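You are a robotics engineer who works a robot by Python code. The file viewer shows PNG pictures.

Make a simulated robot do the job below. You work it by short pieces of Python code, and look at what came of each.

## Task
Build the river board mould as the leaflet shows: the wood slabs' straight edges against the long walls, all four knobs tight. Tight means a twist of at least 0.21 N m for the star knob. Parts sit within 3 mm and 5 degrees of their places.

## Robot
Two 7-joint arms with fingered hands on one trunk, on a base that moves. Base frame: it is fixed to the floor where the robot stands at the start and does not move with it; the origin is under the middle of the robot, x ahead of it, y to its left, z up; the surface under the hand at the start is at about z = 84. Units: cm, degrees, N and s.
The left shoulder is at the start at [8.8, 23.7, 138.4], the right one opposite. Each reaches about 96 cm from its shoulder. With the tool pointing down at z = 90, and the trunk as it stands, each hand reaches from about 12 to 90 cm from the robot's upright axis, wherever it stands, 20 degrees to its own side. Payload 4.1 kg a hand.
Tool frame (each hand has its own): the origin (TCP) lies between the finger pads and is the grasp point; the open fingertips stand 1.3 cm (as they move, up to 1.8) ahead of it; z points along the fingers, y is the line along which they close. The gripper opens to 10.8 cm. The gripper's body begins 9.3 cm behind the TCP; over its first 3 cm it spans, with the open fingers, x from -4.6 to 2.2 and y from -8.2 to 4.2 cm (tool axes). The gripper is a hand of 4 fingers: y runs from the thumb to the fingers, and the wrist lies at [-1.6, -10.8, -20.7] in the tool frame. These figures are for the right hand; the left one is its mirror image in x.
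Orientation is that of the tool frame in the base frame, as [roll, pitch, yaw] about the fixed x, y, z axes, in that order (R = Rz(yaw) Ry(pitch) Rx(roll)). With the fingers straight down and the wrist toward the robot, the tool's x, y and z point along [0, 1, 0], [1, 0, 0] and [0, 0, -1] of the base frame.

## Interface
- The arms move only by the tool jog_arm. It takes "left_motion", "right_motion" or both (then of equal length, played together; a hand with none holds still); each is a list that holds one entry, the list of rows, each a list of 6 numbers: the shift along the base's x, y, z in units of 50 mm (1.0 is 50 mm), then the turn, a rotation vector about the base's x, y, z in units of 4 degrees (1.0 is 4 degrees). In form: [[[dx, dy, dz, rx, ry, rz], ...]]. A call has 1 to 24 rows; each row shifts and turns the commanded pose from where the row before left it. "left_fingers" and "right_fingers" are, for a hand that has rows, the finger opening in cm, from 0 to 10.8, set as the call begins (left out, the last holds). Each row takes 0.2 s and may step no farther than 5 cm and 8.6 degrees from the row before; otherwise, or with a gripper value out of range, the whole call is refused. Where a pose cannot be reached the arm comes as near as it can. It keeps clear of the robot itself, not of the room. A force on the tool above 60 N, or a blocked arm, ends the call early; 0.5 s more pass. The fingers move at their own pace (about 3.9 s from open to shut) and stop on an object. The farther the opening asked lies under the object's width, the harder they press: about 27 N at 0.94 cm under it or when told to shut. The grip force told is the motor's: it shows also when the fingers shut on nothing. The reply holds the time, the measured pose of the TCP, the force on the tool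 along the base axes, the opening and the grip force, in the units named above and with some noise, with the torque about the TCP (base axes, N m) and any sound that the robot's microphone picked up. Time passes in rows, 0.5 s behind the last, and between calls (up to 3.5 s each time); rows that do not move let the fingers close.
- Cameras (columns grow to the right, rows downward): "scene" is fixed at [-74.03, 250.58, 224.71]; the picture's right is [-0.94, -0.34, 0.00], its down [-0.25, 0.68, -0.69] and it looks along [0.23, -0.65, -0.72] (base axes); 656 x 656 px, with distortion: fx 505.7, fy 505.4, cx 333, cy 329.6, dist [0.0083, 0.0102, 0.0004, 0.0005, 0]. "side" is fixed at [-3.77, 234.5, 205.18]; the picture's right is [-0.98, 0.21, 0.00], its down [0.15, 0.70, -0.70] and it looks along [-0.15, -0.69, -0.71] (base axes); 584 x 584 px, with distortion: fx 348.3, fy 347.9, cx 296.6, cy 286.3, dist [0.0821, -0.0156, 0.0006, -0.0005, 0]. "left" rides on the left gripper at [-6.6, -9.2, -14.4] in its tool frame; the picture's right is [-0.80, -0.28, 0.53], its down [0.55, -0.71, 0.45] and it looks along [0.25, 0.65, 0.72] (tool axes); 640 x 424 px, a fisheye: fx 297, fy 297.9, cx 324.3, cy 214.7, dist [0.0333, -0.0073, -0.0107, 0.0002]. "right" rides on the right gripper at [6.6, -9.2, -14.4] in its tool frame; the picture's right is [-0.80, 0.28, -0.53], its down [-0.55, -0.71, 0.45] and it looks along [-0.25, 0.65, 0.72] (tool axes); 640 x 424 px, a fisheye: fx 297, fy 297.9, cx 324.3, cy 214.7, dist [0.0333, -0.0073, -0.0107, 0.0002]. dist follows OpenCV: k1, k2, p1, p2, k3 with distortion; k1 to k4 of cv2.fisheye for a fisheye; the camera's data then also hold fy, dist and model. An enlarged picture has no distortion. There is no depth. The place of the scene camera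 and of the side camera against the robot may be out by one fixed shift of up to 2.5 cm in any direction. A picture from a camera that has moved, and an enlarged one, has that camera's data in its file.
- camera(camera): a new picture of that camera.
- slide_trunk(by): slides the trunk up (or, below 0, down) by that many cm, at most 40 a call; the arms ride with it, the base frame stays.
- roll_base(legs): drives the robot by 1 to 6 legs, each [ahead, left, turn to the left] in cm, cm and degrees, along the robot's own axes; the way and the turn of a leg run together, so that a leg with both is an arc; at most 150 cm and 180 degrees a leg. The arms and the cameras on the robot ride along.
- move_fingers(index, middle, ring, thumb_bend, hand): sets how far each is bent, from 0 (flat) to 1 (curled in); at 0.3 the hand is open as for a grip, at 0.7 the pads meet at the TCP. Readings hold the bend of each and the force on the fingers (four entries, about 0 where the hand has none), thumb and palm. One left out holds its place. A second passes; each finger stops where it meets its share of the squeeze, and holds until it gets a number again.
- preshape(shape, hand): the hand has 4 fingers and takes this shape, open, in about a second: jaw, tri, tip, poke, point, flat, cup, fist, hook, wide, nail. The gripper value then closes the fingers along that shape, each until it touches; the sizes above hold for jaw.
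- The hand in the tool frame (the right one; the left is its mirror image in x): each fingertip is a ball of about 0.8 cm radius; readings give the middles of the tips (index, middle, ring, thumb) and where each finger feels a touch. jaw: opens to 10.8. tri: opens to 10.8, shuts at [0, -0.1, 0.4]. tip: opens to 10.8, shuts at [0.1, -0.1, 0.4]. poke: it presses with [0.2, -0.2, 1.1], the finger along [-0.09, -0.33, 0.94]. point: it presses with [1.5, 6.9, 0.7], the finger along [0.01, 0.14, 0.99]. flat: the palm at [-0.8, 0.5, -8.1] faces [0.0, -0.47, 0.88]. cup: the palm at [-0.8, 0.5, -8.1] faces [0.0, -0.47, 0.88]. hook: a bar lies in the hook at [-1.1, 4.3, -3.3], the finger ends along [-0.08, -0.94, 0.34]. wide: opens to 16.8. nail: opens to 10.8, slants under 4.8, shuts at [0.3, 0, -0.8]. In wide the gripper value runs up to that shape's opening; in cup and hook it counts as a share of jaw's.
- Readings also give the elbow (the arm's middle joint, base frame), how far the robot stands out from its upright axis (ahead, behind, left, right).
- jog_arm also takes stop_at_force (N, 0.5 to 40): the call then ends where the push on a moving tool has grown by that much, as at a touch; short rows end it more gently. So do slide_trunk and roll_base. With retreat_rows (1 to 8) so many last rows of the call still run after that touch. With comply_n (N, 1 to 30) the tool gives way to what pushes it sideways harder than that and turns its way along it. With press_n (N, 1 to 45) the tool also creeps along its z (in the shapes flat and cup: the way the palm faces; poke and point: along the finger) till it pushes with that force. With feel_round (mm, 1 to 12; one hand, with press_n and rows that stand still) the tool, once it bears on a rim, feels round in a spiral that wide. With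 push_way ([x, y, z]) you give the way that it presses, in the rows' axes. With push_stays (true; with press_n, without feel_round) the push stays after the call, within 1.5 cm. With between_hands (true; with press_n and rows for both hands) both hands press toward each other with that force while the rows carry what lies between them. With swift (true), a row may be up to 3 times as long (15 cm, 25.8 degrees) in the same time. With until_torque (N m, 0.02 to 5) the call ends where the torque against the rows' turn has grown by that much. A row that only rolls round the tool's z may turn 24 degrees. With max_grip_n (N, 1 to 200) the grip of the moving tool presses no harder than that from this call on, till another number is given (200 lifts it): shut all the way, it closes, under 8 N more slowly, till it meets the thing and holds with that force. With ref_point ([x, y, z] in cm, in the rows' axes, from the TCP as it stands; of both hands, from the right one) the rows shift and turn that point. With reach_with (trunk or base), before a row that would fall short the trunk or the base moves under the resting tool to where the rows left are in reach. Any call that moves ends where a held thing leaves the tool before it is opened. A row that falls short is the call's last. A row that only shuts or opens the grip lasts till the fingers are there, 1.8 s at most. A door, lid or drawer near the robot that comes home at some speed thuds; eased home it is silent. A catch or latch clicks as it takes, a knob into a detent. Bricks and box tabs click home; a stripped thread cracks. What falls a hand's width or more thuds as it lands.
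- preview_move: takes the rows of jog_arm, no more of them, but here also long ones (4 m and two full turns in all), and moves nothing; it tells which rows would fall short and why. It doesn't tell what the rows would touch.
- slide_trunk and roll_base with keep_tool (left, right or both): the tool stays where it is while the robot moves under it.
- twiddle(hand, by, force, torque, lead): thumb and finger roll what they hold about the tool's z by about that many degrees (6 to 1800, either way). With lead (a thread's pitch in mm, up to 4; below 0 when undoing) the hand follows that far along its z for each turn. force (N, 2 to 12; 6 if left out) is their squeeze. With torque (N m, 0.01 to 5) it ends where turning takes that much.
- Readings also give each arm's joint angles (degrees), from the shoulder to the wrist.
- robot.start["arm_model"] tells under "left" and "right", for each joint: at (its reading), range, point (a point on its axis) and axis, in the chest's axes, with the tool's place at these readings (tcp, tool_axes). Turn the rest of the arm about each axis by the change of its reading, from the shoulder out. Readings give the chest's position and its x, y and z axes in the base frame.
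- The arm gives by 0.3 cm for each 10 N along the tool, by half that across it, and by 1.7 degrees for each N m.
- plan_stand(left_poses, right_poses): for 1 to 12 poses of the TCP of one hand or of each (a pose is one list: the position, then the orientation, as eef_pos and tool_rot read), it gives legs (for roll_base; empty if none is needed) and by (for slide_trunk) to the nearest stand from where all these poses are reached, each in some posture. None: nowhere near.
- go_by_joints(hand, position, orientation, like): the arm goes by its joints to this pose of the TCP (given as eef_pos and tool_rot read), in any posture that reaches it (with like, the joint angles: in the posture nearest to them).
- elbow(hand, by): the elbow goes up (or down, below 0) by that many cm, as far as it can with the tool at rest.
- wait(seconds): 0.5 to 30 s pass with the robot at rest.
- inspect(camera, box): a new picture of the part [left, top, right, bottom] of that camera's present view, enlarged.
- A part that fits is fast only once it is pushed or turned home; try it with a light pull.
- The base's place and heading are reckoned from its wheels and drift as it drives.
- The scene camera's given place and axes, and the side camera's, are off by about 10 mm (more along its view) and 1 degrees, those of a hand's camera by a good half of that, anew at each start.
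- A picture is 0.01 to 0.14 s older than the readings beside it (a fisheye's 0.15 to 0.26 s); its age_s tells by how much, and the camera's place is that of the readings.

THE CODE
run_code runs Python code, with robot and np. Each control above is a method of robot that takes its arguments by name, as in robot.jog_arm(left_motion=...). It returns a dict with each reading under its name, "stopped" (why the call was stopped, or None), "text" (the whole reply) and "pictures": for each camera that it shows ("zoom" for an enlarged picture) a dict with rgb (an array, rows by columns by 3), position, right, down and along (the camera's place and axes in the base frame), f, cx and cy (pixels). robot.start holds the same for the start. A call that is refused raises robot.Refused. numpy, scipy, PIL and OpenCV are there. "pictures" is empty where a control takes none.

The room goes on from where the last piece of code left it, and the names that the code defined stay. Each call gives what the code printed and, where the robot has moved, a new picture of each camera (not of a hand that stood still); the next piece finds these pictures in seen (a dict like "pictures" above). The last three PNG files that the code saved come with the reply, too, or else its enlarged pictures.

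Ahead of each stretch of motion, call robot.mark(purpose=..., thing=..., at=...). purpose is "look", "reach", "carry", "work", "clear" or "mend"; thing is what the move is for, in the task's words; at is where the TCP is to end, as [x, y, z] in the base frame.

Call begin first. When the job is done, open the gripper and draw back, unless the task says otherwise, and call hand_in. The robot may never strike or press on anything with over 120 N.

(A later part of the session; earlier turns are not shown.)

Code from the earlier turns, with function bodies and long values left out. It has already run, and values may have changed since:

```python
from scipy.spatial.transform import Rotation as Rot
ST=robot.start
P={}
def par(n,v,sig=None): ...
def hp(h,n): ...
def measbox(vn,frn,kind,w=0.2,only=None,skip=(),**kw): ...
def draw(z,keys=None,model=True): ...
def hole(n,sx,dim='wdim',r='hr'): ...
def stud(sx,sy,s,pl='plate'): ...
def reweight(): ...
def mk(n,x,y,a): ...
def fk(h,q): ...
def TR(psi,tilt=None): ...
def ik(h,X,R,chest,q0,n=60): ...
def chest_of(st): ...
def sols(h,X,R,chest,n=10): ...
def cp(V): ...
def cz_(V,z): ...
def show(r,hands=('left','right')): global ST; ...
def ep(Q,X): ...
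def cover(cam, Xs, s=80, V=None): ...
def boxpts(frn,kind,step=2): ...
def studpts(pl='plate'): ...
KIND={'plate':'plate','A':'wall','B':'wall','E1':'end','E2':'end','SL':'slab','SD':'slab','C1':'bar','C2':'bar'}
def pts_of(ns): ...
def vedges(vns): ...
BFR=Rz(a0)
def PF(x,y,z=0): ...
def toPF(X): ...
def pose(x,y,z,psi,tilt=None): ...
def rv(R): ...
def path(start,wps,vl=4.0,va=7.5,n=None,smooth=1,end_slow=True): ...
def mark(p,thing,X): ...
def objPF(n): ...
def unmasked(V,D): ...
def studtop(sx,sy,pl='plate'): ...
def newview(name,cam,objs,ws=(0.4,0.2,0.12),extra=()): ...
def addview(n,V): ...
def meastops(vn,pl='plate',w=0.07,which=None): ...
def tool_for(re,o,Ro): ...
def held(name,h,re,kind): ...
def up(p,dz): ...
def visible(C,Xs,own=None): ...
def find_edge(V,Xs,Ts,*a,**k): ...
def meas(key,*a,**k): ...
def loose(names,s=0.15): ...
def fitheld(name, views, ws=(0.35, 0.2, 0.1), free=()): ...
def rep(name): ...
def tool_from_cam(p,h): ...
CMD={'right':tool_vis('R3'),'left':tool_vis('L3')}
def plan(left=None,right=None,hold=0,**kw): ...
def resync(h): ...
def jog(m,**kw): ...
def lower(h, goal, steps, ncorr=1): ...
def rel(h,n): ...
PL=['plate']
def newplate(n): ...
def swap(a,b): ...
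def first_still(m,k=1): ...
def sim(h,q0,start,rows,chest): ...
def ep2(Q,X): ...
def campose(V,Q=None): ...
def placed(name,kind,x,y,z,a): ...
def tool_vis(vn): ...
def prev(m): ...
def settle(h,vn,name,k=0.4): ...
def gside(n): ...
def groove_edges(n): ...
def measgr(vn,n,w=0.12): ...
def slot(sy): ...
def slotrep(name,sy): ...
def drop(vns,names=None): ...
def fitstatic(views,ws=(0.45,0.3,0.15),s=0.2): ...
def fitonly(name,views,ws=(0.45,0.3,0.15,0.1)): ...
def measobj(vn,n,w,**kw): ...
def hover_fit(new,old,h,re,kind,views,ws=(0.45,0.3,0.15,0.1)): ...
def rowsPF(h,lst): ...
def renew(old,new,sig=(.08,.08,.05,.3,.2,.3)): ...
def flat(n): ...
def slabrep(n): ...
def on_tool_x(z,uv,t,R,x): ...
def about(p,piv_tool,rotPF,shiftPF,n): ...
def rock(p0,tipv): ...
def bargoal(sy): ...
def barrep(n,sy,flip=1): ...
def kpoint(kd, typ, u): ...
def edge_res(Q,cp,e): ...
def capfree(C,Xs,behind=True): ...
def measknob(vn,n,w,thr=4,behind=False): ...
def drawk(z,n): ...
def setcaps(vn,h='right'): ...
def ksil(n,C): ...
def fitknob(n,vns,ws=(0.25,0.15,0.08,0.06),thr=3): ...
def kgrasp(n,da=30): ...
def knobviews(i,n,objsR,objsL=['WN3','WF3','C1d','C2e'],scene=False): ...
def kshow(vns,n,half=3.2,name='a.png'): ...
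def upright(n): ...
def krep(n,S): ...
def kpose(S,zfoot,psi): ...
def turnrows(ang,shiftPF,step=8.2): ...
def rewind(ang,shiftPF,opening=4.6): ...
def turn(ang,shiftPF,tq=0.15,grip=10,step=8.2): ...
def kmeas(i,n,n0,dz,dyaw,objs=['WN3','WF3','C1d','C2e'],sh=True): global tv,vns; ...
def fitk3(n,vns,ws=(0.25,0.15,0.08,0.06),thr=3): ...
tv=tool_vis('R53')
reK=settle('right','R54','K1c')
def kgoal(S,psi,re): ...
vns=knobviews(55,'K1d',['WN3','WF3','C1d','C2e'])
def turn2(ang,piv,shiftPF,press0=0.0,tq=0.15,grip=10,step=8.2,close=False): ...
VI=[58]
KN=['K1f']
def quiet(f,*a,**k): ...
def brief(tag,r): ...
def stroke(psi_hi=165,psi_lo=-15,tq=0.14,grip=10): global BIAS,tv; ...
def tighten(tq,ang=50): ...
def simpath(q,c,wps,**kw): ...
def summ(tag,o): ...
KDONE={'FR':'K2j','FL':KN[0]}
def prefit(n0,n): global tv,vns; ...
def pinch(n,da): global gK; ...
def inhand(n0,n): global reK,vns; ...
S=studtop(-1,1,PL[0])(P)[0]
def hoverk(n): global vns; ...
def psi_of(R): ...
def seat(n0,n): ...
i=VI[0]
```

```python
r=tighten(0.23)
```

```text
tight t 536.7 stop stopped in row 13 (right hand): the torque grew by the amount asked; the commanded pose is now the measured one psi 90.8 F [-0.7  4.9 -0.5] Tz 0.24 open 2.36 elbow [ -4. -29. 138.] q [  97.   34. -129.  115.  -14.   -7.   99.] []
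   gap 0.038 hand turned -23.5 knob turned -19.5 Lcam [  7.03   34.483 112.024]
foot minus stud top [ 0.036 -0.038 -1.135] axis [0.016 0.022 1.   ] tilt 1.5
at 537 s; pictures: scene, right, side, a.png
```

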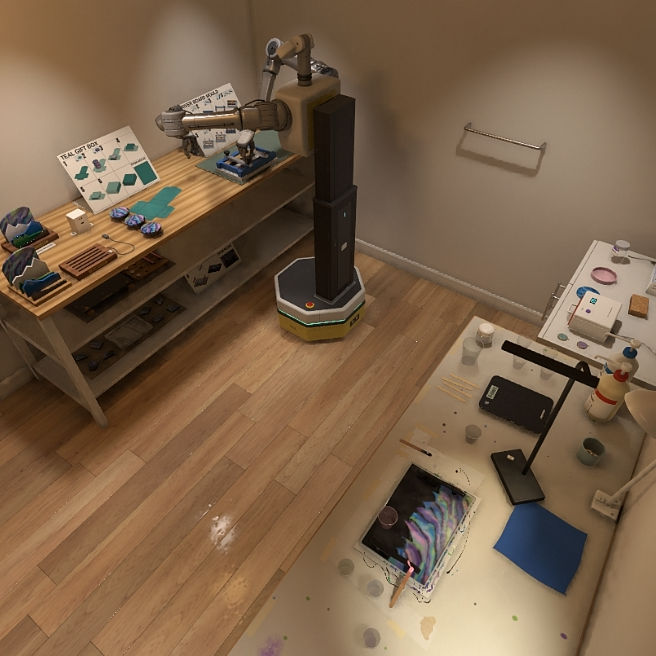

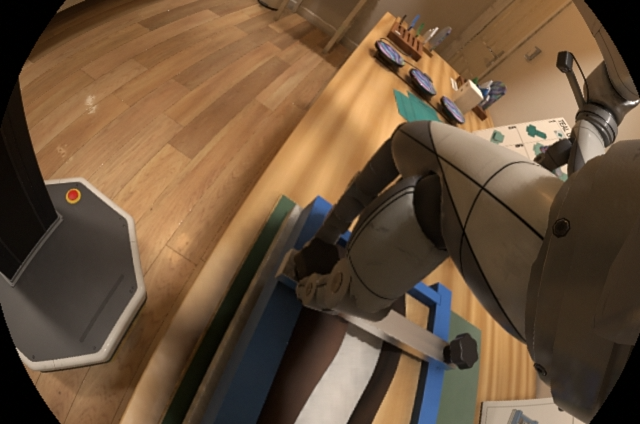

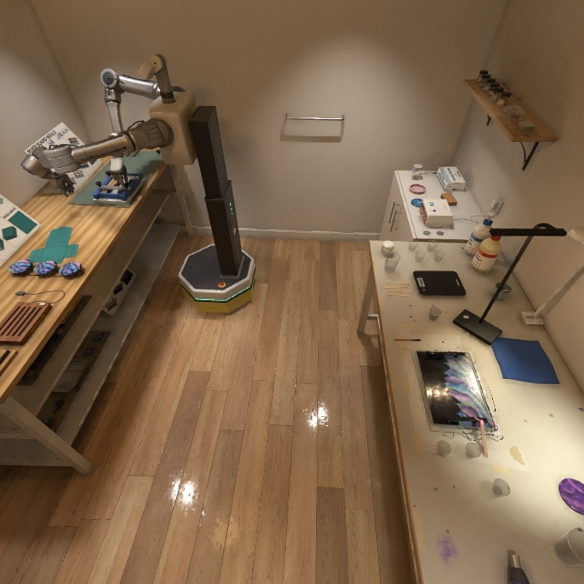

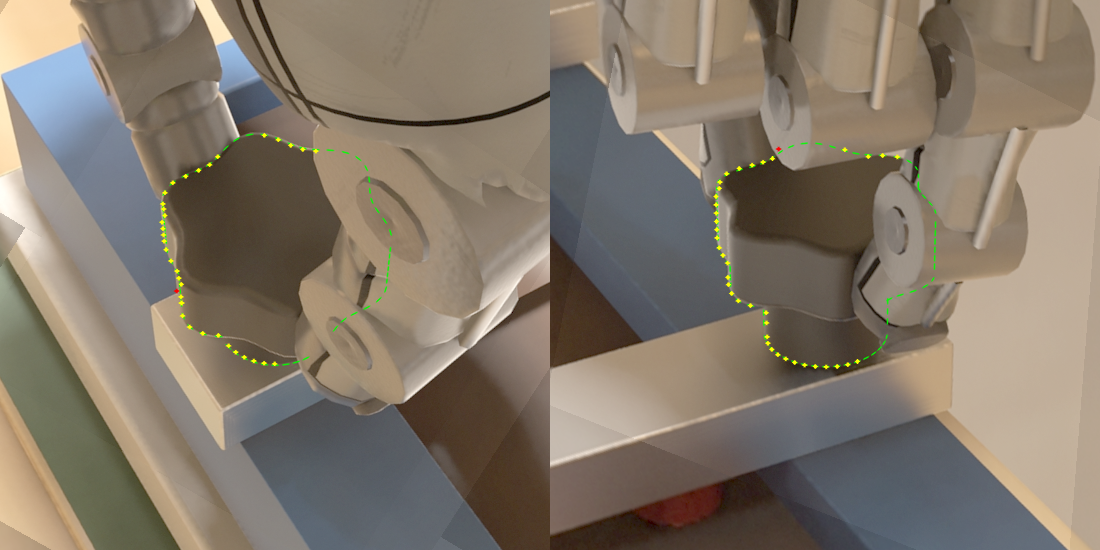

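```python
KDONE['NL']=KN[0]
gK=kgrasp('K4',210); ps=psi_of(gK[1]); c0=CMD['right']; p0=psi_of(c0[1]); mark('reach','star knob',gK[0]); print(toPF(gK[0]),ps)
m=first_still(plan(right=[up(c0,3.3),pose(-7.5,-12,98,p0+(ps-p0)*0.42),pose(-5.7,-49,94,p0+(ps-p0)*0.98),up(gK,3)],vl=[1.7,3.8,4,2.2],smooth=1))
if prev(m):
    jog(m,right_fingers=4.4); resync('right'); prefit('K4','K4b')
```

```text
[ -5.542 -53.614  87.054] 194.02367834388792
right rows 22 q [  84.   69. -137.   72.  -60.   74.  -14.] elbow end [-17. -51. 136.] min y -50.5 min z 136 err 0.0
every row is in reach
t 543.9 stopped None
right PF [ -5.493 -53.593  89.98 ] psi -166.53 z [-0.001  0.005 -1.   ] F [ 0.741  0.318 -0.7  ] T [ 0.012 -0.007  0.   ] open 4.57 grip 0.0
   ff [0.1, 0.1, 0.0, 0.1, 0.0, 0.1] tips [[-0.05, 2.96, 0.39], [-1.01, -0.41, -5.13], [-2.67, -0.84, -6.06], [-0.31, -3.11, 0.28]] 
   q [76.8, 73.5, -121.9, 72.5, -68.3, 80.6, -10.6] elbow [-19. -53. 134.]
  * right joints allow a turn about the tool's z of [170.0, -220.0]
  * stops so far 1
   cmd [ -5.542 -53.614  90.054]
v_L97 [ 0.009  0.205  0.042  0.156  0.057 -0.025] +- [0.022 0.015 0.02  0.025 0.036 0.022]
(np.float64(-5.464407098834587), np.float64(-53.512204297446324), np.float64(-14.476321656112049))
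K4b [ 41.344 -35.222 -31.948] +- [0.006 0.005 0.397]
(np.float64(-5.299361354638229), np.float64(-53.77958989232637), np.float64(-15.915704442869089))
tcp vis [ -5.393 -53.637  90.154] cmd [ -5.449 -53.619  90.057] 193.66818145585648 [-0.001  0.006 -1.   ]
K4bf [ 41.325 -35.198  84.807   0.357   0.005 -32.072] +- [0.03  0.019 0.047 0.276 0.293 0.389]
K4bf PF [ -5.324 -53.761  84.807] rpy [  0.357   0.005 -16.04 ]
at 544 s; pictures: scene, right, side, a.png
```

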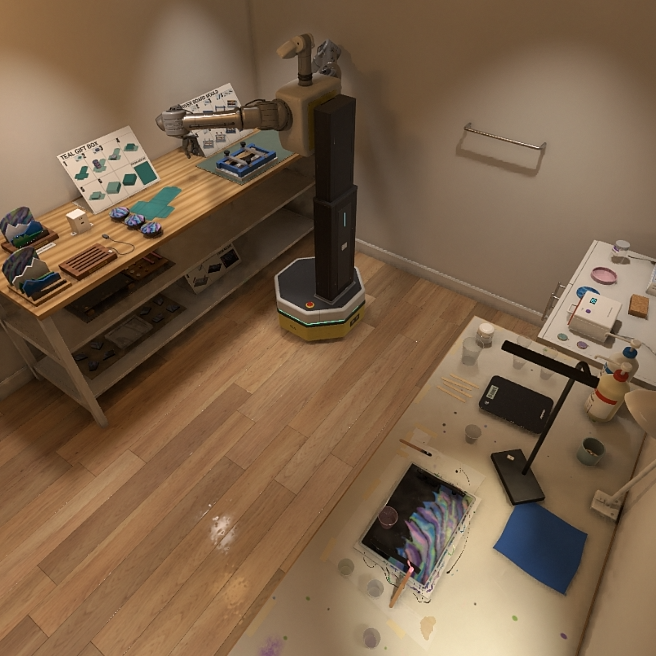

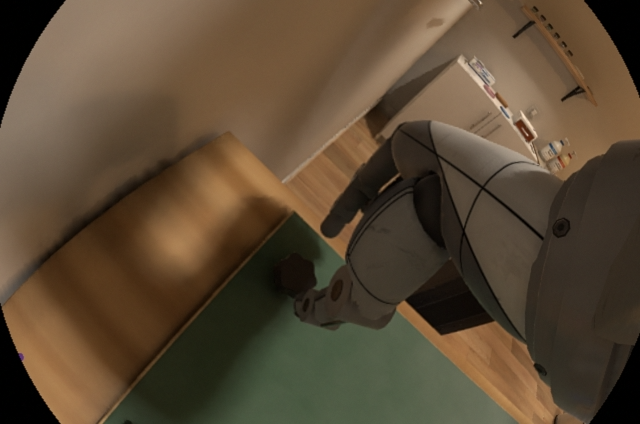

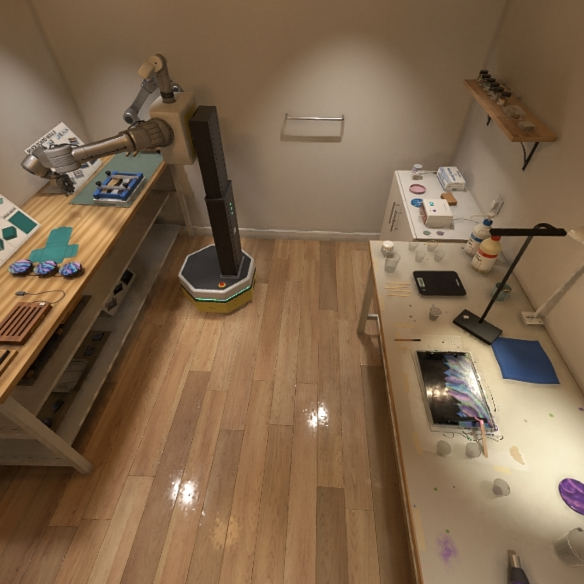

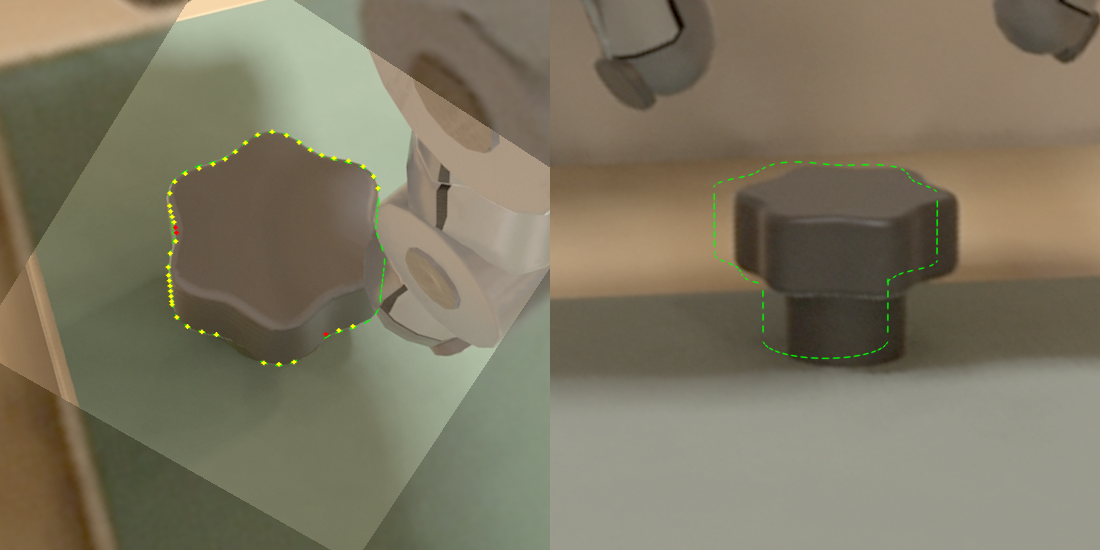

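```python
tv=(tv[0]+BFR@[0,0.1,0],tv[1])
r=pinch('K4b',210)
inhand('K4b','K4c')
```

```text
corr [ 0.005 -0.336 -3.117] [-0.296 -0.065 -0.949] sum steps 3.1166541182675194
t 545.4 stopped None
right PF [ -5.451 -54.029  86.94 ] psi -167.33 z [ 0.002  0.    -1.   ] F [-0.068 -0.124 -0.5  ] T [-0.011  0.038 -0.03 ] open 4.57 grip 0.0
   ff [0.0, 0.0, 0.0, 0.0, 0.0, 0.0] tips [[-0.05, 2.96, 0.39], [-1.01, -0.41, -5.13], [-2.67, -0.84, -6.06], [-0.31, -3.11, 0.28]] 
   q [72.9, 70.8, -121.4, 68.5, -67.3, 78.5, -11.2] elbow [-19. -52. 132.]
  * right joints allow a turn about the tool's z of [170.0, -240.0]
  * stops so far 1
   cmd [ -5.388 -53.873  87.038]
t 547.1 stopped None
right PF [ -5.441 -54.026  86.94 ] psi -167.33 z [ 0.003  0.001 -1.   ] F [-0.246 -0.591  0.1  ] T [-0.016 -0.015  0.02 ] open 2.62 grip 10.0
   ff [9.4, 0.0, 0.0, 0.1, 9.6, 0.1] tips [[0.12, 1.73, 0.39], [-0.89, -0.42, -5.62], [-2.67, -0.8, -6.54], [-0.07, -2.13, 0.29]] 
   q [73.0, 70.8, -121.4, 68.5, -67.3, 78.5, -11.2] elbow [-19. -52. 132.]
  * left_mean force [-0.07, -0.14, 0.15]
  * right_mean force [0.04, 0.17, 0.18]
  * right_touch [[-0.03, 1.35, 0.37], None, None, [-0.14, -1.66, 0.25]]
  * right joints allow a turn about the tool's z of [170.0, -240.0]
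  * stops so far 1
   cmd [ -5.388 -53.873  87.038]
v_L98 [ 0.008  0.216  0.035  0.149  0.047 -0.042] +- [0.022 0.015 0.02  0.026 0.036 0.023]
K4c [ 41.25  -35.195  84.82   -0.372  -0.246 -30.388] +- [0.052 0.025 0.066 0.489 0.713 0.489]
K4c PF [ -5.398 -53.779  84.82 ] rpy [ -0.372  -0.246 -14.356]
vis-cmd [-0.111 -0.111 -0.022] [-0.013  0.012  0.039]
(array([-0.192, -0.143,  2.195]), array([[ 0.454, -0.891,  0.   ],
       [-0.891, -0.454,  0.   ],
       [-0.   , -0.   , -1.   ]]))
at 547 s; pictures: scene, right, side, a.png
```

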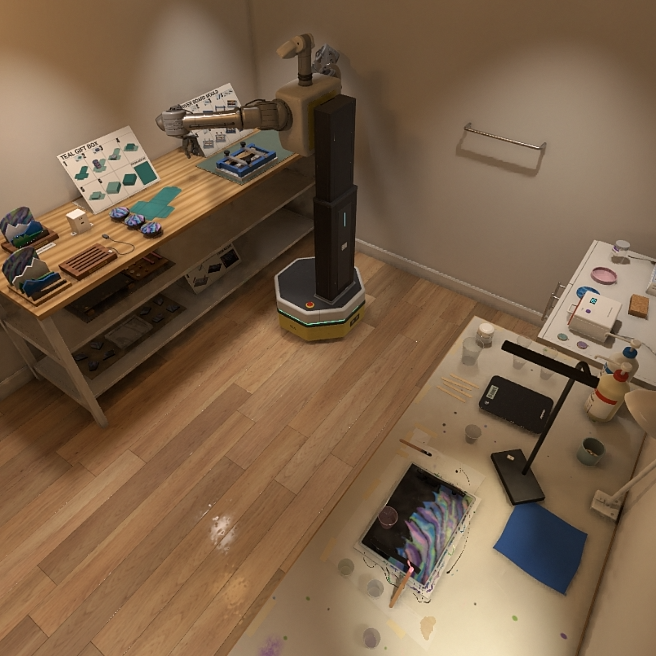

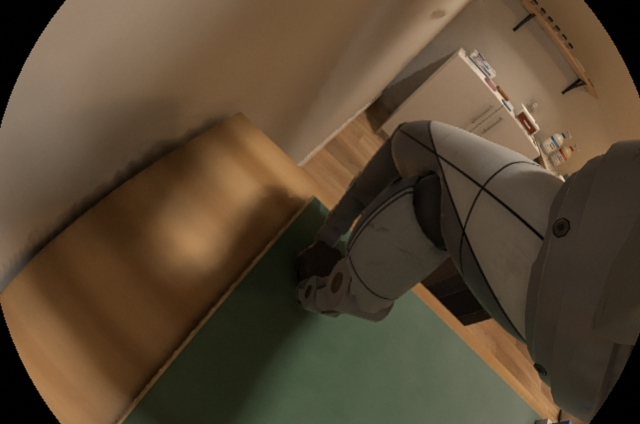

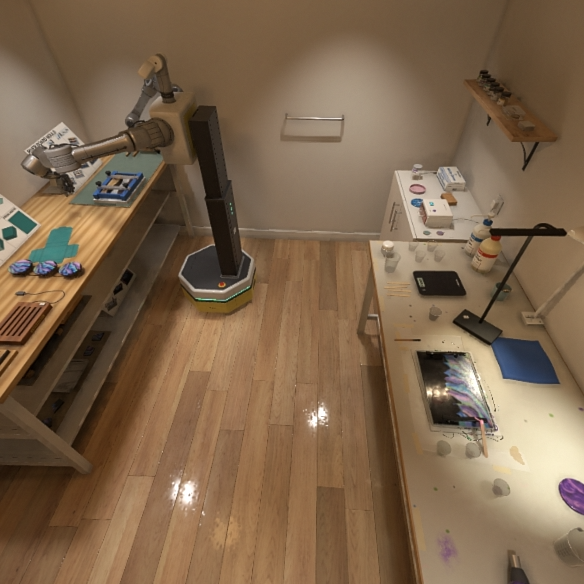

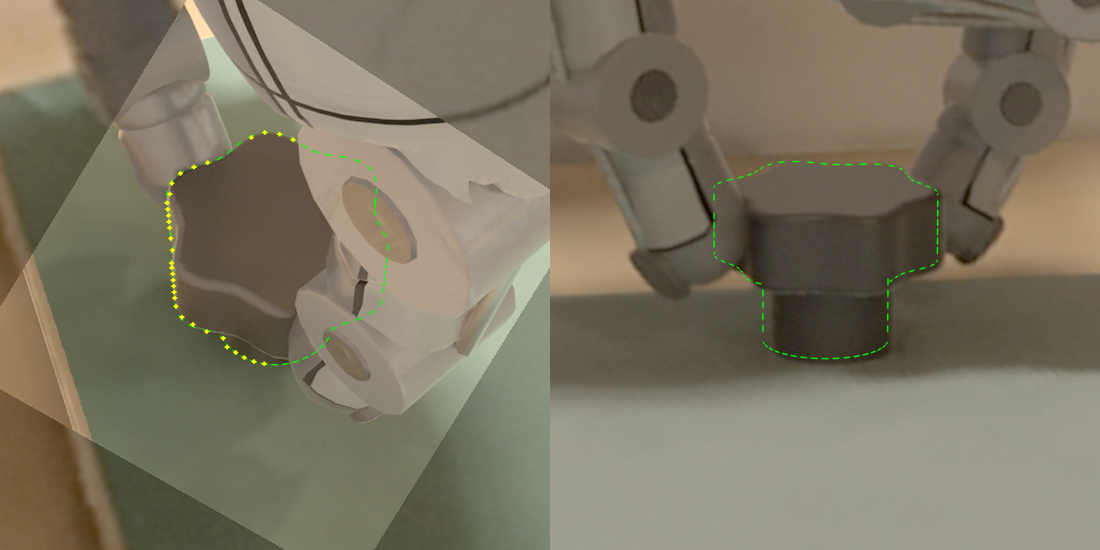

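```python
S=studtop(-1,-1,PL[0])(P)[0]; goal=kgoal(S,205,reK); mark('carry','star knob',goal[0]); c0=CMD['right']
m=plan(right=[(c0[0]+BFR@[0,0.7,2.5],c0[1]),pose(-6.8,-30,97.5,199),pose(-7.9,-11,98.8,204),up(goal,2.8),up(goal,0.8)],vl=[2,3.8,4,2.5,1.0],smooth=1)
if prev(m):
    jog(m); hoverk('K4d')
```

```text
right rows 18 q [  90.   32. -111.   91.  -58.   80.   38.] elbow end [ -4. -29. 134.] min y -52.4 min z 132 err 0.0
every row is in reach
t 551.9 stopped None
right PF [-8.265 -6.83  95.36 ] psi -154.93 z [ 0.002 -0.005 -1.   ] F [-0.314 -0.715 -0.4  ] T [0.029 0.008 0.01 ] open 2.52 grip 10.3
   ff [9.2, 0.0, 0.0, 0.1, 9.2, 0.0] tips [[0.0, 1.81, 0.45], [-0.89, -0.39, -6.3], [-2.64, -0.38, -7.1], [-0.07, -2.13, 0.29]] 
   q [90.6, 32.5, -111.0, 93.1, -58.2, 79.5, 38.7] elbow [ -4. -29. 134.]
  * right_touch [[0.01, 1.32, 0.42], None, None, [-0.21, -1.55, 0.37]]
  * right joints allow a turn about the tool's z of [250.0, -320.0]
  * stops so far 1
   cmd [-8.083 -6.71  95.529]
v_R99 [ 0.129  0.179  0.089 -0.078 -0.203  0.033] +- [0.029 0.024 0.019 0.066 0.069 0.04 ]
v_L99 [ 0.111  0.153  0.097  0.177  0.002 -0.119] +- [0.022 0.015 0.02  0.025 0.035 0.022]
K4d [ 51.413  10.742  93.009  -4.317   1.092 -17.822] +- [0.012 0.011 0.006 0.406 0.383 0.475]
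K4d PF [-8.316 -6.822 93.009] rpy [-4.317  1.092 -1.79 ]
foot minus stud top [-0.281 -0.346  0.476] axis [0.021 0.075 0.997] tilt 4.5
at 552 s; pictures: scene, right, side, a.png
```

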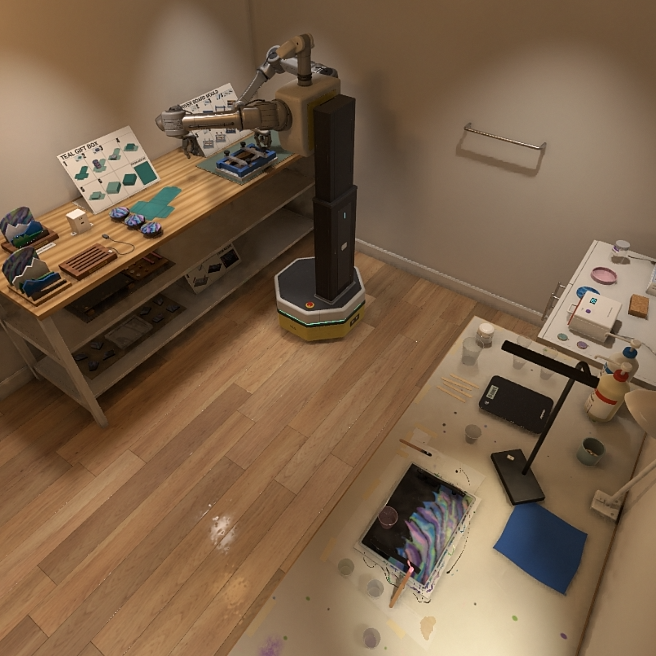

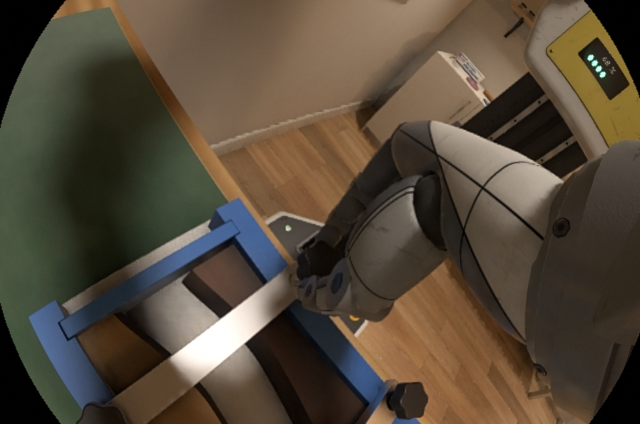

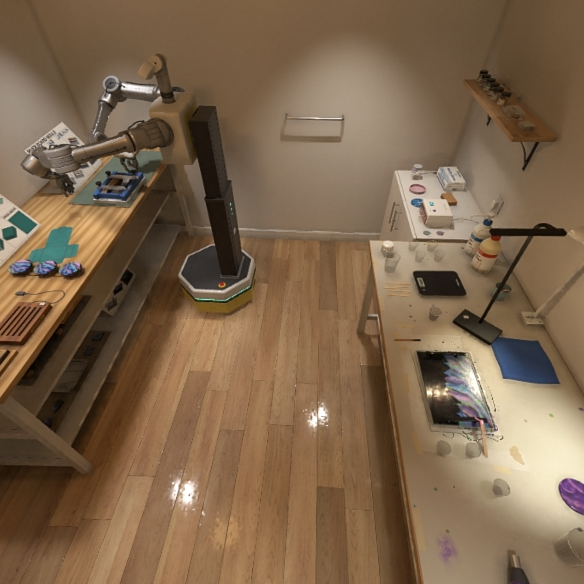

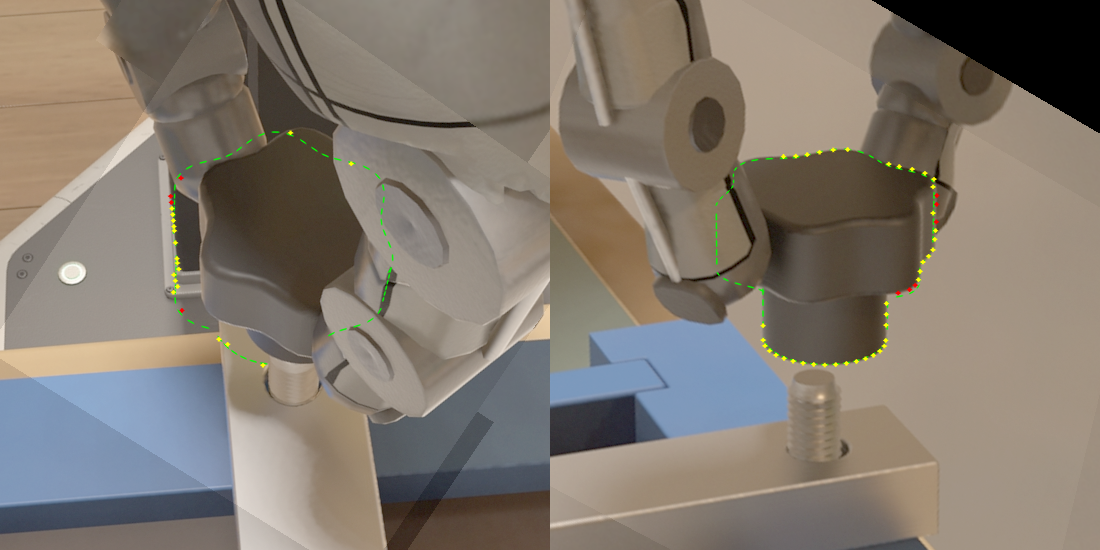

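```python
tv=tool_vis(vns[0]); t,R=tv
par('K4d2',list(t+R@reK[0])+list(Rot.from_matrix(R@reK[1]).as_euler('xyz',degrees=True)),[1,1,1,2,2,6]); KIND['K4d2']=KIND['K2d']; krep('K4d2',S)
fitknob('K4d2',vns,ws=(0.12,0.08,0.06,0.06)); krep('K4d2',S); kshow(vns,'K4d2',half=4)
```

```text
foot minus stud top [-0.125  0.126  0.636] axis [-0.005  0.006  1.   ] tilt 0.4
K4d2 [ 51.679  11.113  93.194  -2.132   0.301 -18.894] +- [0.011 0.009 0.006 0.323 0.363 0.402]
K4d2 [ 51.678  11.113  93.194  -2.133   0.304 -18.89 ] +- [0.011 0.009 0.006 0.323 0.363 0.401]
K4d2 PF [-8.163 -6.392 93.194] rpy [-2.133  0.304 -2.858]
foot minus stud top [-0.129  0.084  0.661] axis [0.007 0.037 0.999] tilt 2.2
at 552 s; pictures: a.png
```

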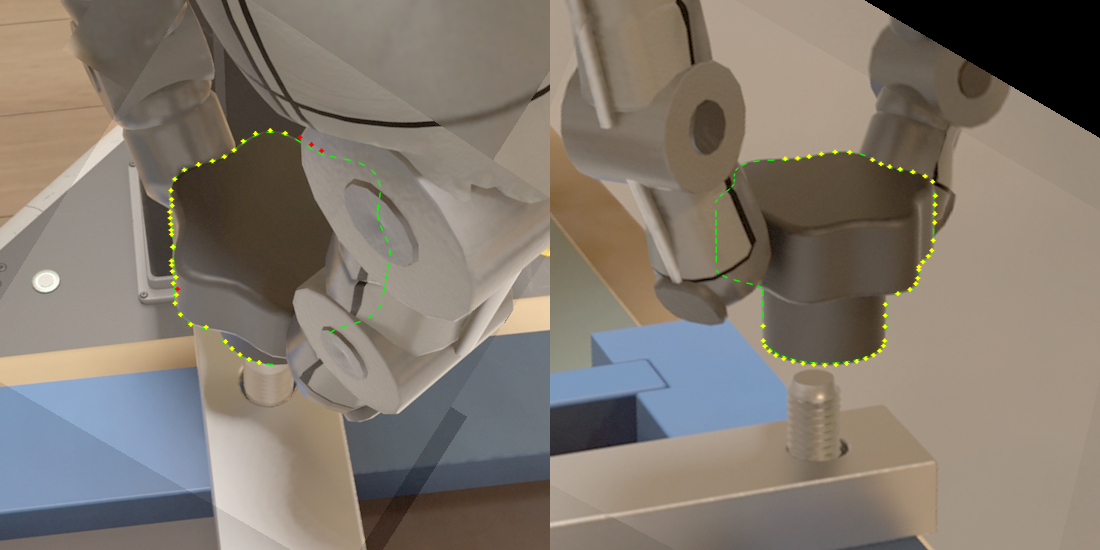

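```python
z0=toPF(ST['right_eef_pos'])[2]
m=rowsPF('right',[(0.15,-0.14,-0.15,1.3,0,0)]+[(0,0,-0.18)]*2+[(0,0,-0.1)]*11)
r=jog(m,stop_at_force=2.5); i=VI[0]; VI[0]+=1
par('K4d3',list(P['K4d2']),[1,1,1,6,6,20]); KIND['K4d3']=KIND['K2d']; P['K4d3'][:2]=S[:2]; P['K4d3'][3:5]=0
_fk0=fitknob
def fitknob(n,vns,ws=(0.15,0.1,0.07,0.06),thr=3): return _fk0(n,vns,ws,thr)
kmeas(i,'K4e','K4d3',toPF(ST['right_eef_pos'])[2]-z0,0); KN[0]='K4e'
```

```text
t 555.0 stopped stopped in row 13 (right hand): the force on the tool changed by as much as was asked; the commanded pose now lies on the row's line, as far along as the tool got
right PF [-7.99  -6.845 94.06 ] psi -155.13 z [-0.002  0.02  -1.   ] F [-2.046 -0.485 -0.5  ] T [0.016 0.015 0.   ] open 2.42 grip 9.9
   ff [10.5, 0.1, 0.0, 0.0, 8.7, 0.0] tips [[-0.06, 1.98, 0.39], [-0.89, -0.39, -6.3], [-2.64, -0.38, -7.1], [-0.07, -2.13, 0.29]] 
   q [89.1, 32.7, -110.9, 92.2, -58.9, 78.5, 37.2] elbow [ -4. -29. 133.]
  * right_touch [[0.0, 1.36, 0.36], None, None, [-0.09, -1.54, 0.23]]
  * right joints allow a turn about the tool's z of [250.0, -180.0]
  * stops so far 1
  * stopped in row 13 (right hand) the force on the tool changed by as much as was asked; the commanded pose now lies on the row's line, as far along as the tool got
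   cmd [-7.933 -6.85  93.919]
   resync [-8.001 -6.871 94.09 ]
v_R100 [ 0.107  0.126  0.072 -0.114 -0.099  0.062] +- [0.025 0.023 0.018 0.066 0.064 0.03 ]
v_L100 [ 0.125  0.121  0.095  0.144 -0.027 -0.101] +- [0.023 0.016 0.02  0.028 0.037 0.023]
K4e [ 51.772  10.967  91.916  -1.439   0.48  -17.924] +- [0.011 0.009 0.006 0.336 0.373 0.412]
K4e PF [-8.033 -6.506 91.916] rpy [-1.439  0.48  -1.892]
foot minus stud top [ 0.002 -0.03  -0.618] axis [0.009 0.025 1.   ] tilt 1.5
tcp vis [-8.049 -6.722 94.09 ] cmd [-8.001 -6.871 94.09 ] psi 204.85946800620854 204.85654392197716
knob in tool [-0.217 -0.136  0.379] Lcam [  7.009  34.436 112.024] gap 0.536
at 555 s; pictures: scene, right, side, a.png
```

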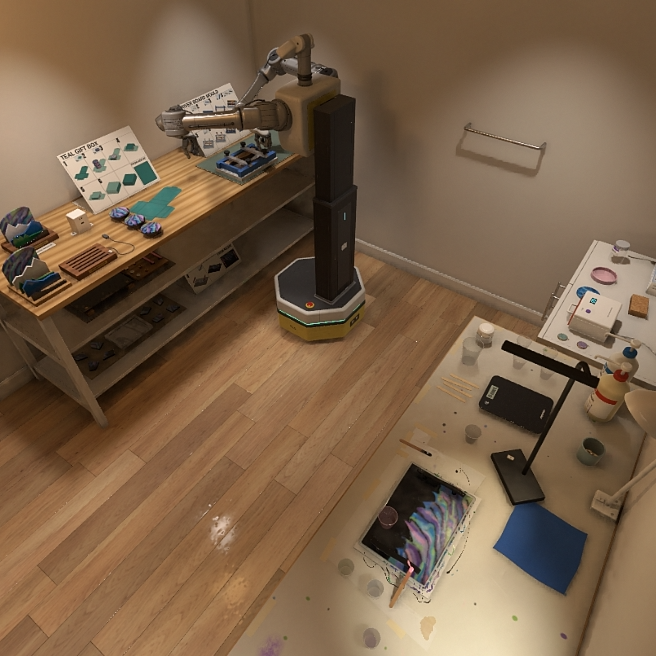

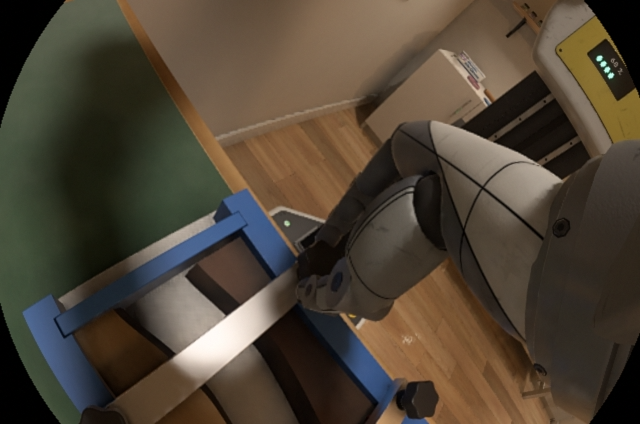

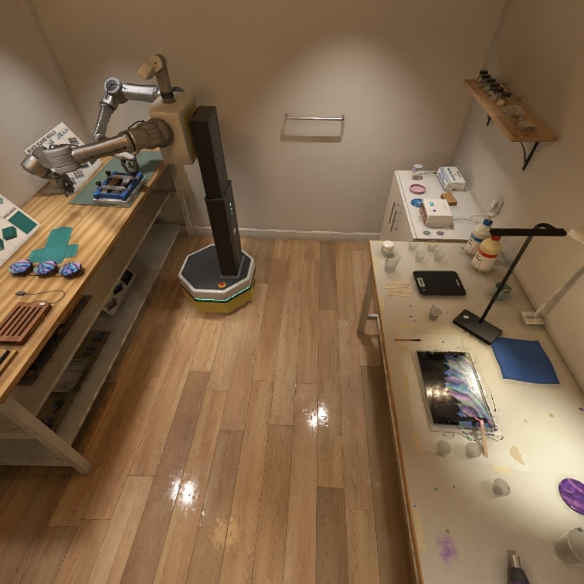

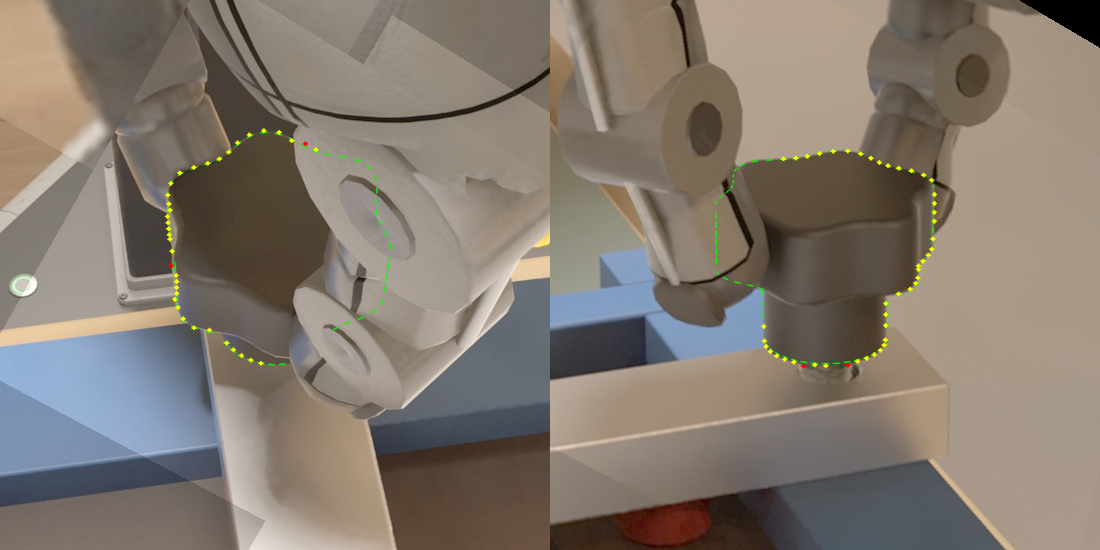

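```python
mark('work','star knob',S+[0,0,1.05])
r=turn2(180,(-0.21,-0.14),[-0.06,0.2,-0.08],press0=0.08)
i=VI[0]; VI[0]+=1; kmeas(i,'K4f','K4e',-0.06,psi_of(CMD['right'][1])-205); KN[0]='K4f'
```

```text
right rows 22 q [  99.   38. -144.  139.   -1.  -63.  138.] elbow end [ -5. -32. 139.] min y -42.9 min z 131 err 0.0
every row is in reach
t 559.9 stopped None
right PF [-7.906 -6.196 94.   ] psi 24.96 z [-0.004 -0.019 -1.   ] F [-0.37  -0.523  1.1  ] T [0.023 0.028 0.01 ] open 2.46 grip 9.7
   ff [9.0, 0.0, 0.0, 0.0, 9.9, 0.1] tips [[0.04, 1.75, 0.31], [-0.89, -0.39, -6.3], [-2.64, -0.38, -7.1], [-0.12, -2.27, 0.3]] 
   q [88.7, 45.6, -131.8, 140.8, 3.6, -66.6, 122.3] elbow [ -7. -38. 134.]
  * right_touch [[-0.02, 1.3, 0.42], None, None, [-0.11, -1.75, 0.2]]
  * right joints allow a turn about the tool's z of [70.0, -360.0]
  * stops so far 1
   cmd [-7.984 -6.172 93.93 ]
v_R101 [ 0.097  0.329 -0.012  0.554 -0.292 -0.443] +- [0.022 0.02  0.012 0.038 0.051 0.027]
v_L101 [ 0.116  0.104  0.142  0.152  0.021 -0.121] +- [0.022 0.016 0.02  0.026 0.036 0.023]
K4f [ 51.751  10.946  91.834  -1.57    1.608 -16.108] +- [0.01  0.01  0.005 0.332 0.357 0.415]
K4f PF [-8.048 -6.533 91.834] rpy [-1.57   1.608 -0.077]
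foot minus stud top [-0.013 -0.057 -0.7  ] axis [0.028 0.027 0.999] tilt 2.2
tcp vis [-7.898 -6.272 93.999] cmd [-7.984 -6.172 93.93 ] psi 25.72051626174499 24.856543921977106
knob in tool [-0.143 -0.179  0.37 ] Lcam [  7.02   34.391 112.013] gap 0.454
at 560 s; pictures: scene, right, side, a.png
```

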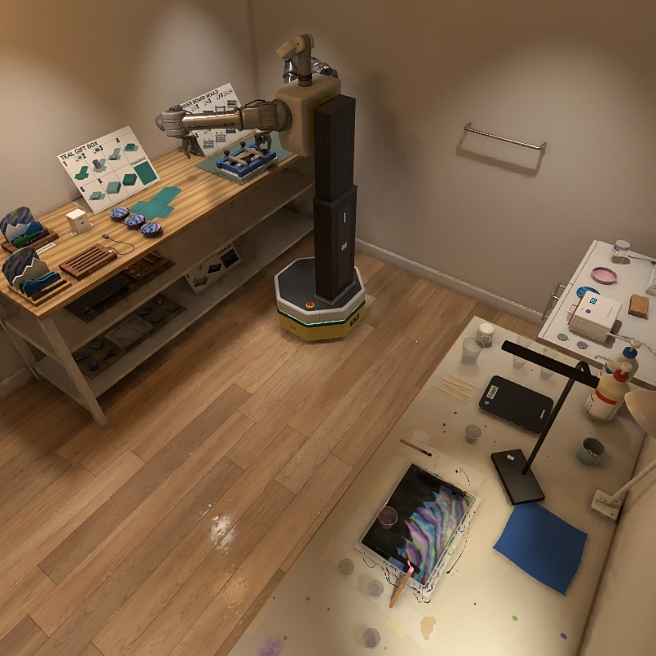

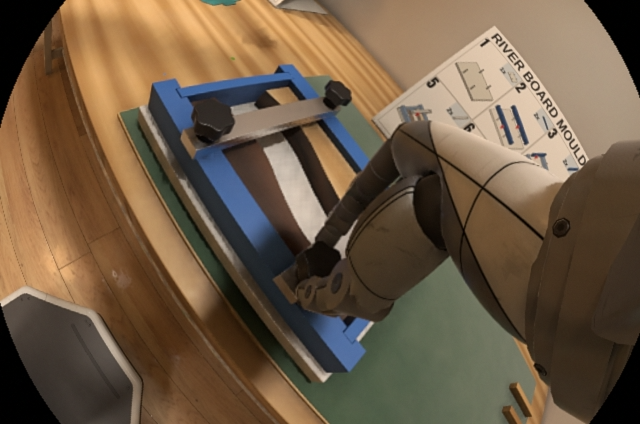

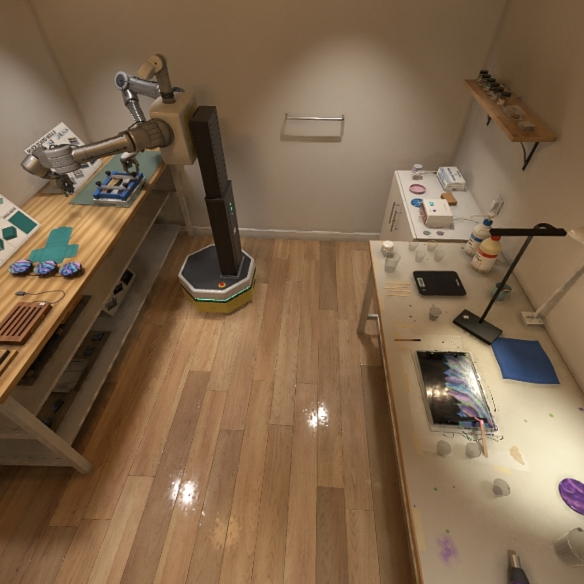

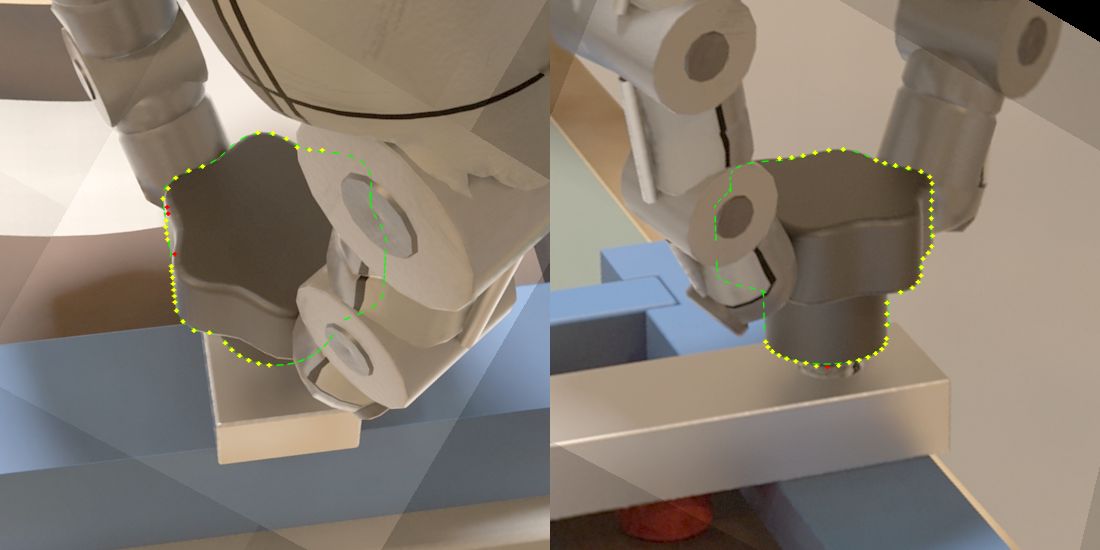

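```python
def rewind(ang,shiftPF,opening=4.6):
    s=np.array(shiftPF,float)/2; n=int(np.ceil((ang-14)/15.2)); z=CMD['right'][1][:,2]@BFR; w=np.degrees(np.cross(z,[0,0,-1.]))
    rows=[(0,0,0),tuple(s)+(w[0],w[1],7)]+[(0,0,0,0,0,(ang-14)/n)]*n+[tuple(s)+(0,0,7)]
    m=rowsPF('right',rows); assert prev(m); return jog(m,right_fingers=opening)
KSH=np.array([-0.04,0.23,-0.03]); BIAS=np.zeros(3)
for k in range(4):
    r=stroke(207,27)
    if r['stopped']: break
```

```text
back t 564.4 stop None psi 208.1 F [-0.  -0.9 -0.1] Tz -0.03 open 4.6 elbow [ -4. -24. 138.] q [  99.   27. -125.   93.  -48.   69.   29.] []
   err [-0.136  0.028 -0.017] piv [ 0.05  -0.206  0.335]
turn t 570.7 stop None psi 26.8 F [-1.8  1.5  0.4] Tz 0.01 open 2.5 elbow [ -8. -40. 133.] q [  86.   48. -129.  140.    2.  -64.  118.] []
   gap 0.415 sank 0.058 lag 1.2 Lcam [  7.033  34.4   112.027]
back t 575.0 stop None psi 208.3 F [ 0.6 -1.4  0.4] Tz 0.02 open 4.55 elbow [ -4. -23. 139.] q [ 101.   26. -128.   94.  -46.   68.   28.] []
   err [-0.083  0.063  0.115] piv [ 0.056 -0.137  0.467]
turn t 581.3 stop None psi 27.2 F [-1.5 -0.1 -0.7] Tz 0.0 open 2.6 elbow [ -8. -39. 133.] q [  87.   48. -131.  140.    2.  -64.  119.] []
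   gap 0.336 sank 0.079 lag -0.1 Lcam [  6.991  34.394 112.076]
back t 585.6 stop None psi 207.2 F [-0.4  0.2  0.2] Tz -0.01 open 4.69 elbow [ -4. -24. 138.] q [ 100.   27. -126.   93.  -47.   69.   29.] []
   err [0.072 0.078 0.087] piv [0.009 0.003 0.439]
turn t 591.9 stop None psi 27.2 F [-1.4  1.6  0.4] Tz 0.02 open 2.77 elbow [ -8. -39. 134.] q [  87.   48. -131.  140.    1.  -64.  119.] []
   gap 0.283 sank 0.054 lag 2.7 Lcam [  7.001  34.401 112.086]
back t 596.4 stop None psi 209.4 F [-0.1 -0.  -0.3] Tz 0.02 open 4.68 elbow [ -4. -24. 138.] q [ 100.   27. -126.   93.  -48.   69.   28.] []
   err [-0.013 -0.086 -0.043] piv [-0.103 -0.15   0.31 ]
turn t 603.1 stop None psi 27.1 F [1.3 0.8 0.1] Tz 0.02 open 2.4 elbow [ -8. -39. 134.] q [  87.   47. -132.  140.    1.  -64.  120.] []
   gap 0.216 sank 0.066 lag 1.3 Lcam [  6.997  34.384 112.051]
at 603 s; pictures: scene, side, a.png
```

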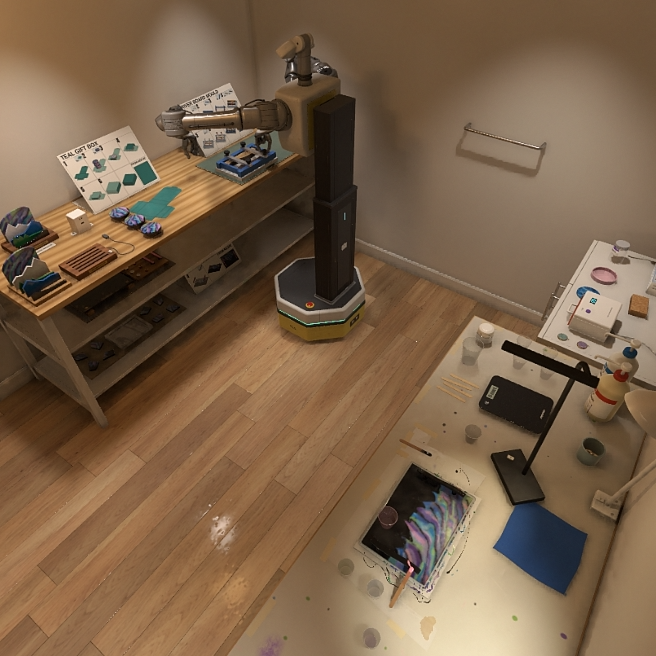

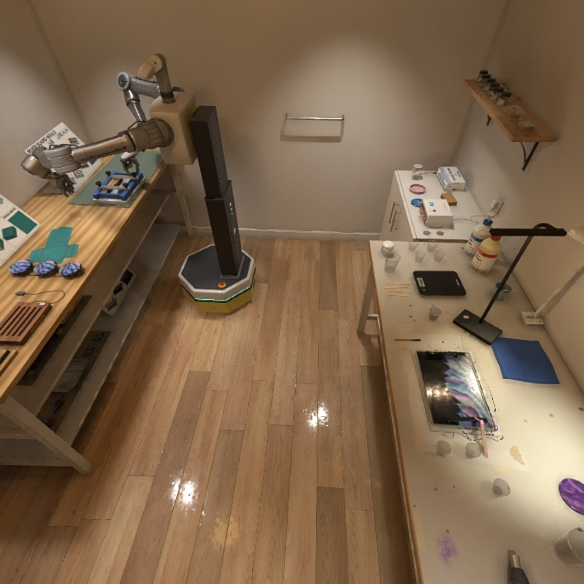

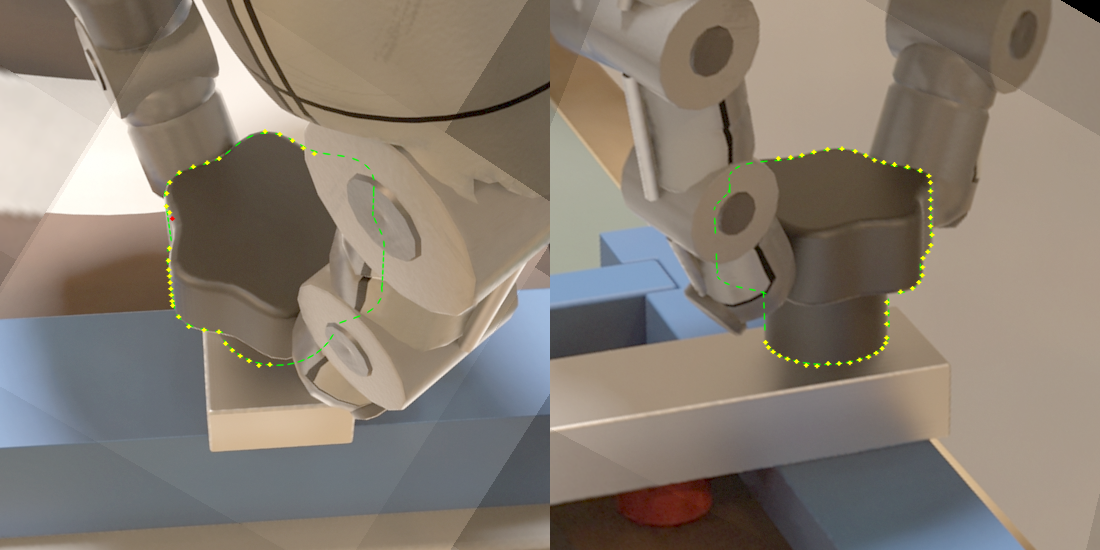

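```python
for k in range(4):
    r=stroke(207,27)
    if r['stopped']: break
```

```text
back t 607.7 stop None psi 208.4 F [ 0.2  0.3 -0.2] Tz -0.01 open 4.51 elbow [ -4. -24. 138.] q [  99.   27. -125.   93.  -49.   69.   29.] []
   err [0.064 0.063 0.036] piv [-0.01  -0.017  0.388]
turn t 614.0 stop None psi 27.1 F [2.9 2.7 0.4] Tz 0.0 open 2.32 elbow [ -8. -40. 133.] q [  85.   48. -130.  140.    1.  -64.  118.] []
   gap 0.151 sank 0.065 lag 0.9 Lcam [  7.038  34.455 112.002]
back t 618.7 stop None psi 208.0 F [ 0.  -0.1 -1.2] Tz 0.0 open 4.64 elbow [ -4. -23. 138.] q [ 100.   27. -127.   94.  -47.   68.   28.] []
   err [-0.102 -0.131  0.094] piv [-0.102 -0.253  0.448]
turn t 625.0 stop None psi 27.0 F [ 0.5  2.  -0.1] Tz 0.0 open 2.39 elbow [ -8. -40. 133.] q [  86.   48. -130.  140.    2.  -64.  119.] []
   gap 0.101 sank 0.050 lag 2.1 Lcam [  7.022  34.443 112.004]
back t 629.5 stop None psi 209.0 F [-0.  -0.2 -0.5] Tz 0.0 open 4.77 elbow [ -4. -23. 138.] q [ 100.   26. -126.   92.  -48.   69.   28.] []
   err [ 0.034  0.183 -0.08 ] piv [0.102 0.016 0.272]
turn t 636.0 stop None psi 26.9 F [ 3.3  4.9 -0.6] Tz 0.02 open 2.51 elbow [ -8. -40. 133.] q [  85.   48. -131.  140.   -1.  -64.  120.] []
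   gap 0.032 sank 0.069 lag 0.7 Lcam [  7.031  34.487 112.005]
back t 640.8 stop None psi 207.4 F [-0.7  0.4  0.2] Tz -0.01 open 4.73 elbow [ -4. -24. 138.] q [  99.   27. -126.   92.  -48.   69.   30.] []
   err [0.003 0.091 0.061] piv [ 0.042 -0.049  0.412]
turn t 644.9 stop stopped in row 12 (right hand): the torque grew by the amount asked; the commanded pose is now the measured one psi 126.3 F [-3.8 -0.8  0. ] Tz 0.06 open 2.42 elbow [ -8. -39. 137.] q [  91.   48. -126.  106.  -29.   32.   72.] []
   gap 0.037 sank -0.005 lag 2.5 Lcam [  6.933  34.388 112.105]
at 645 s; pictures: scene, right, side, a.png
```

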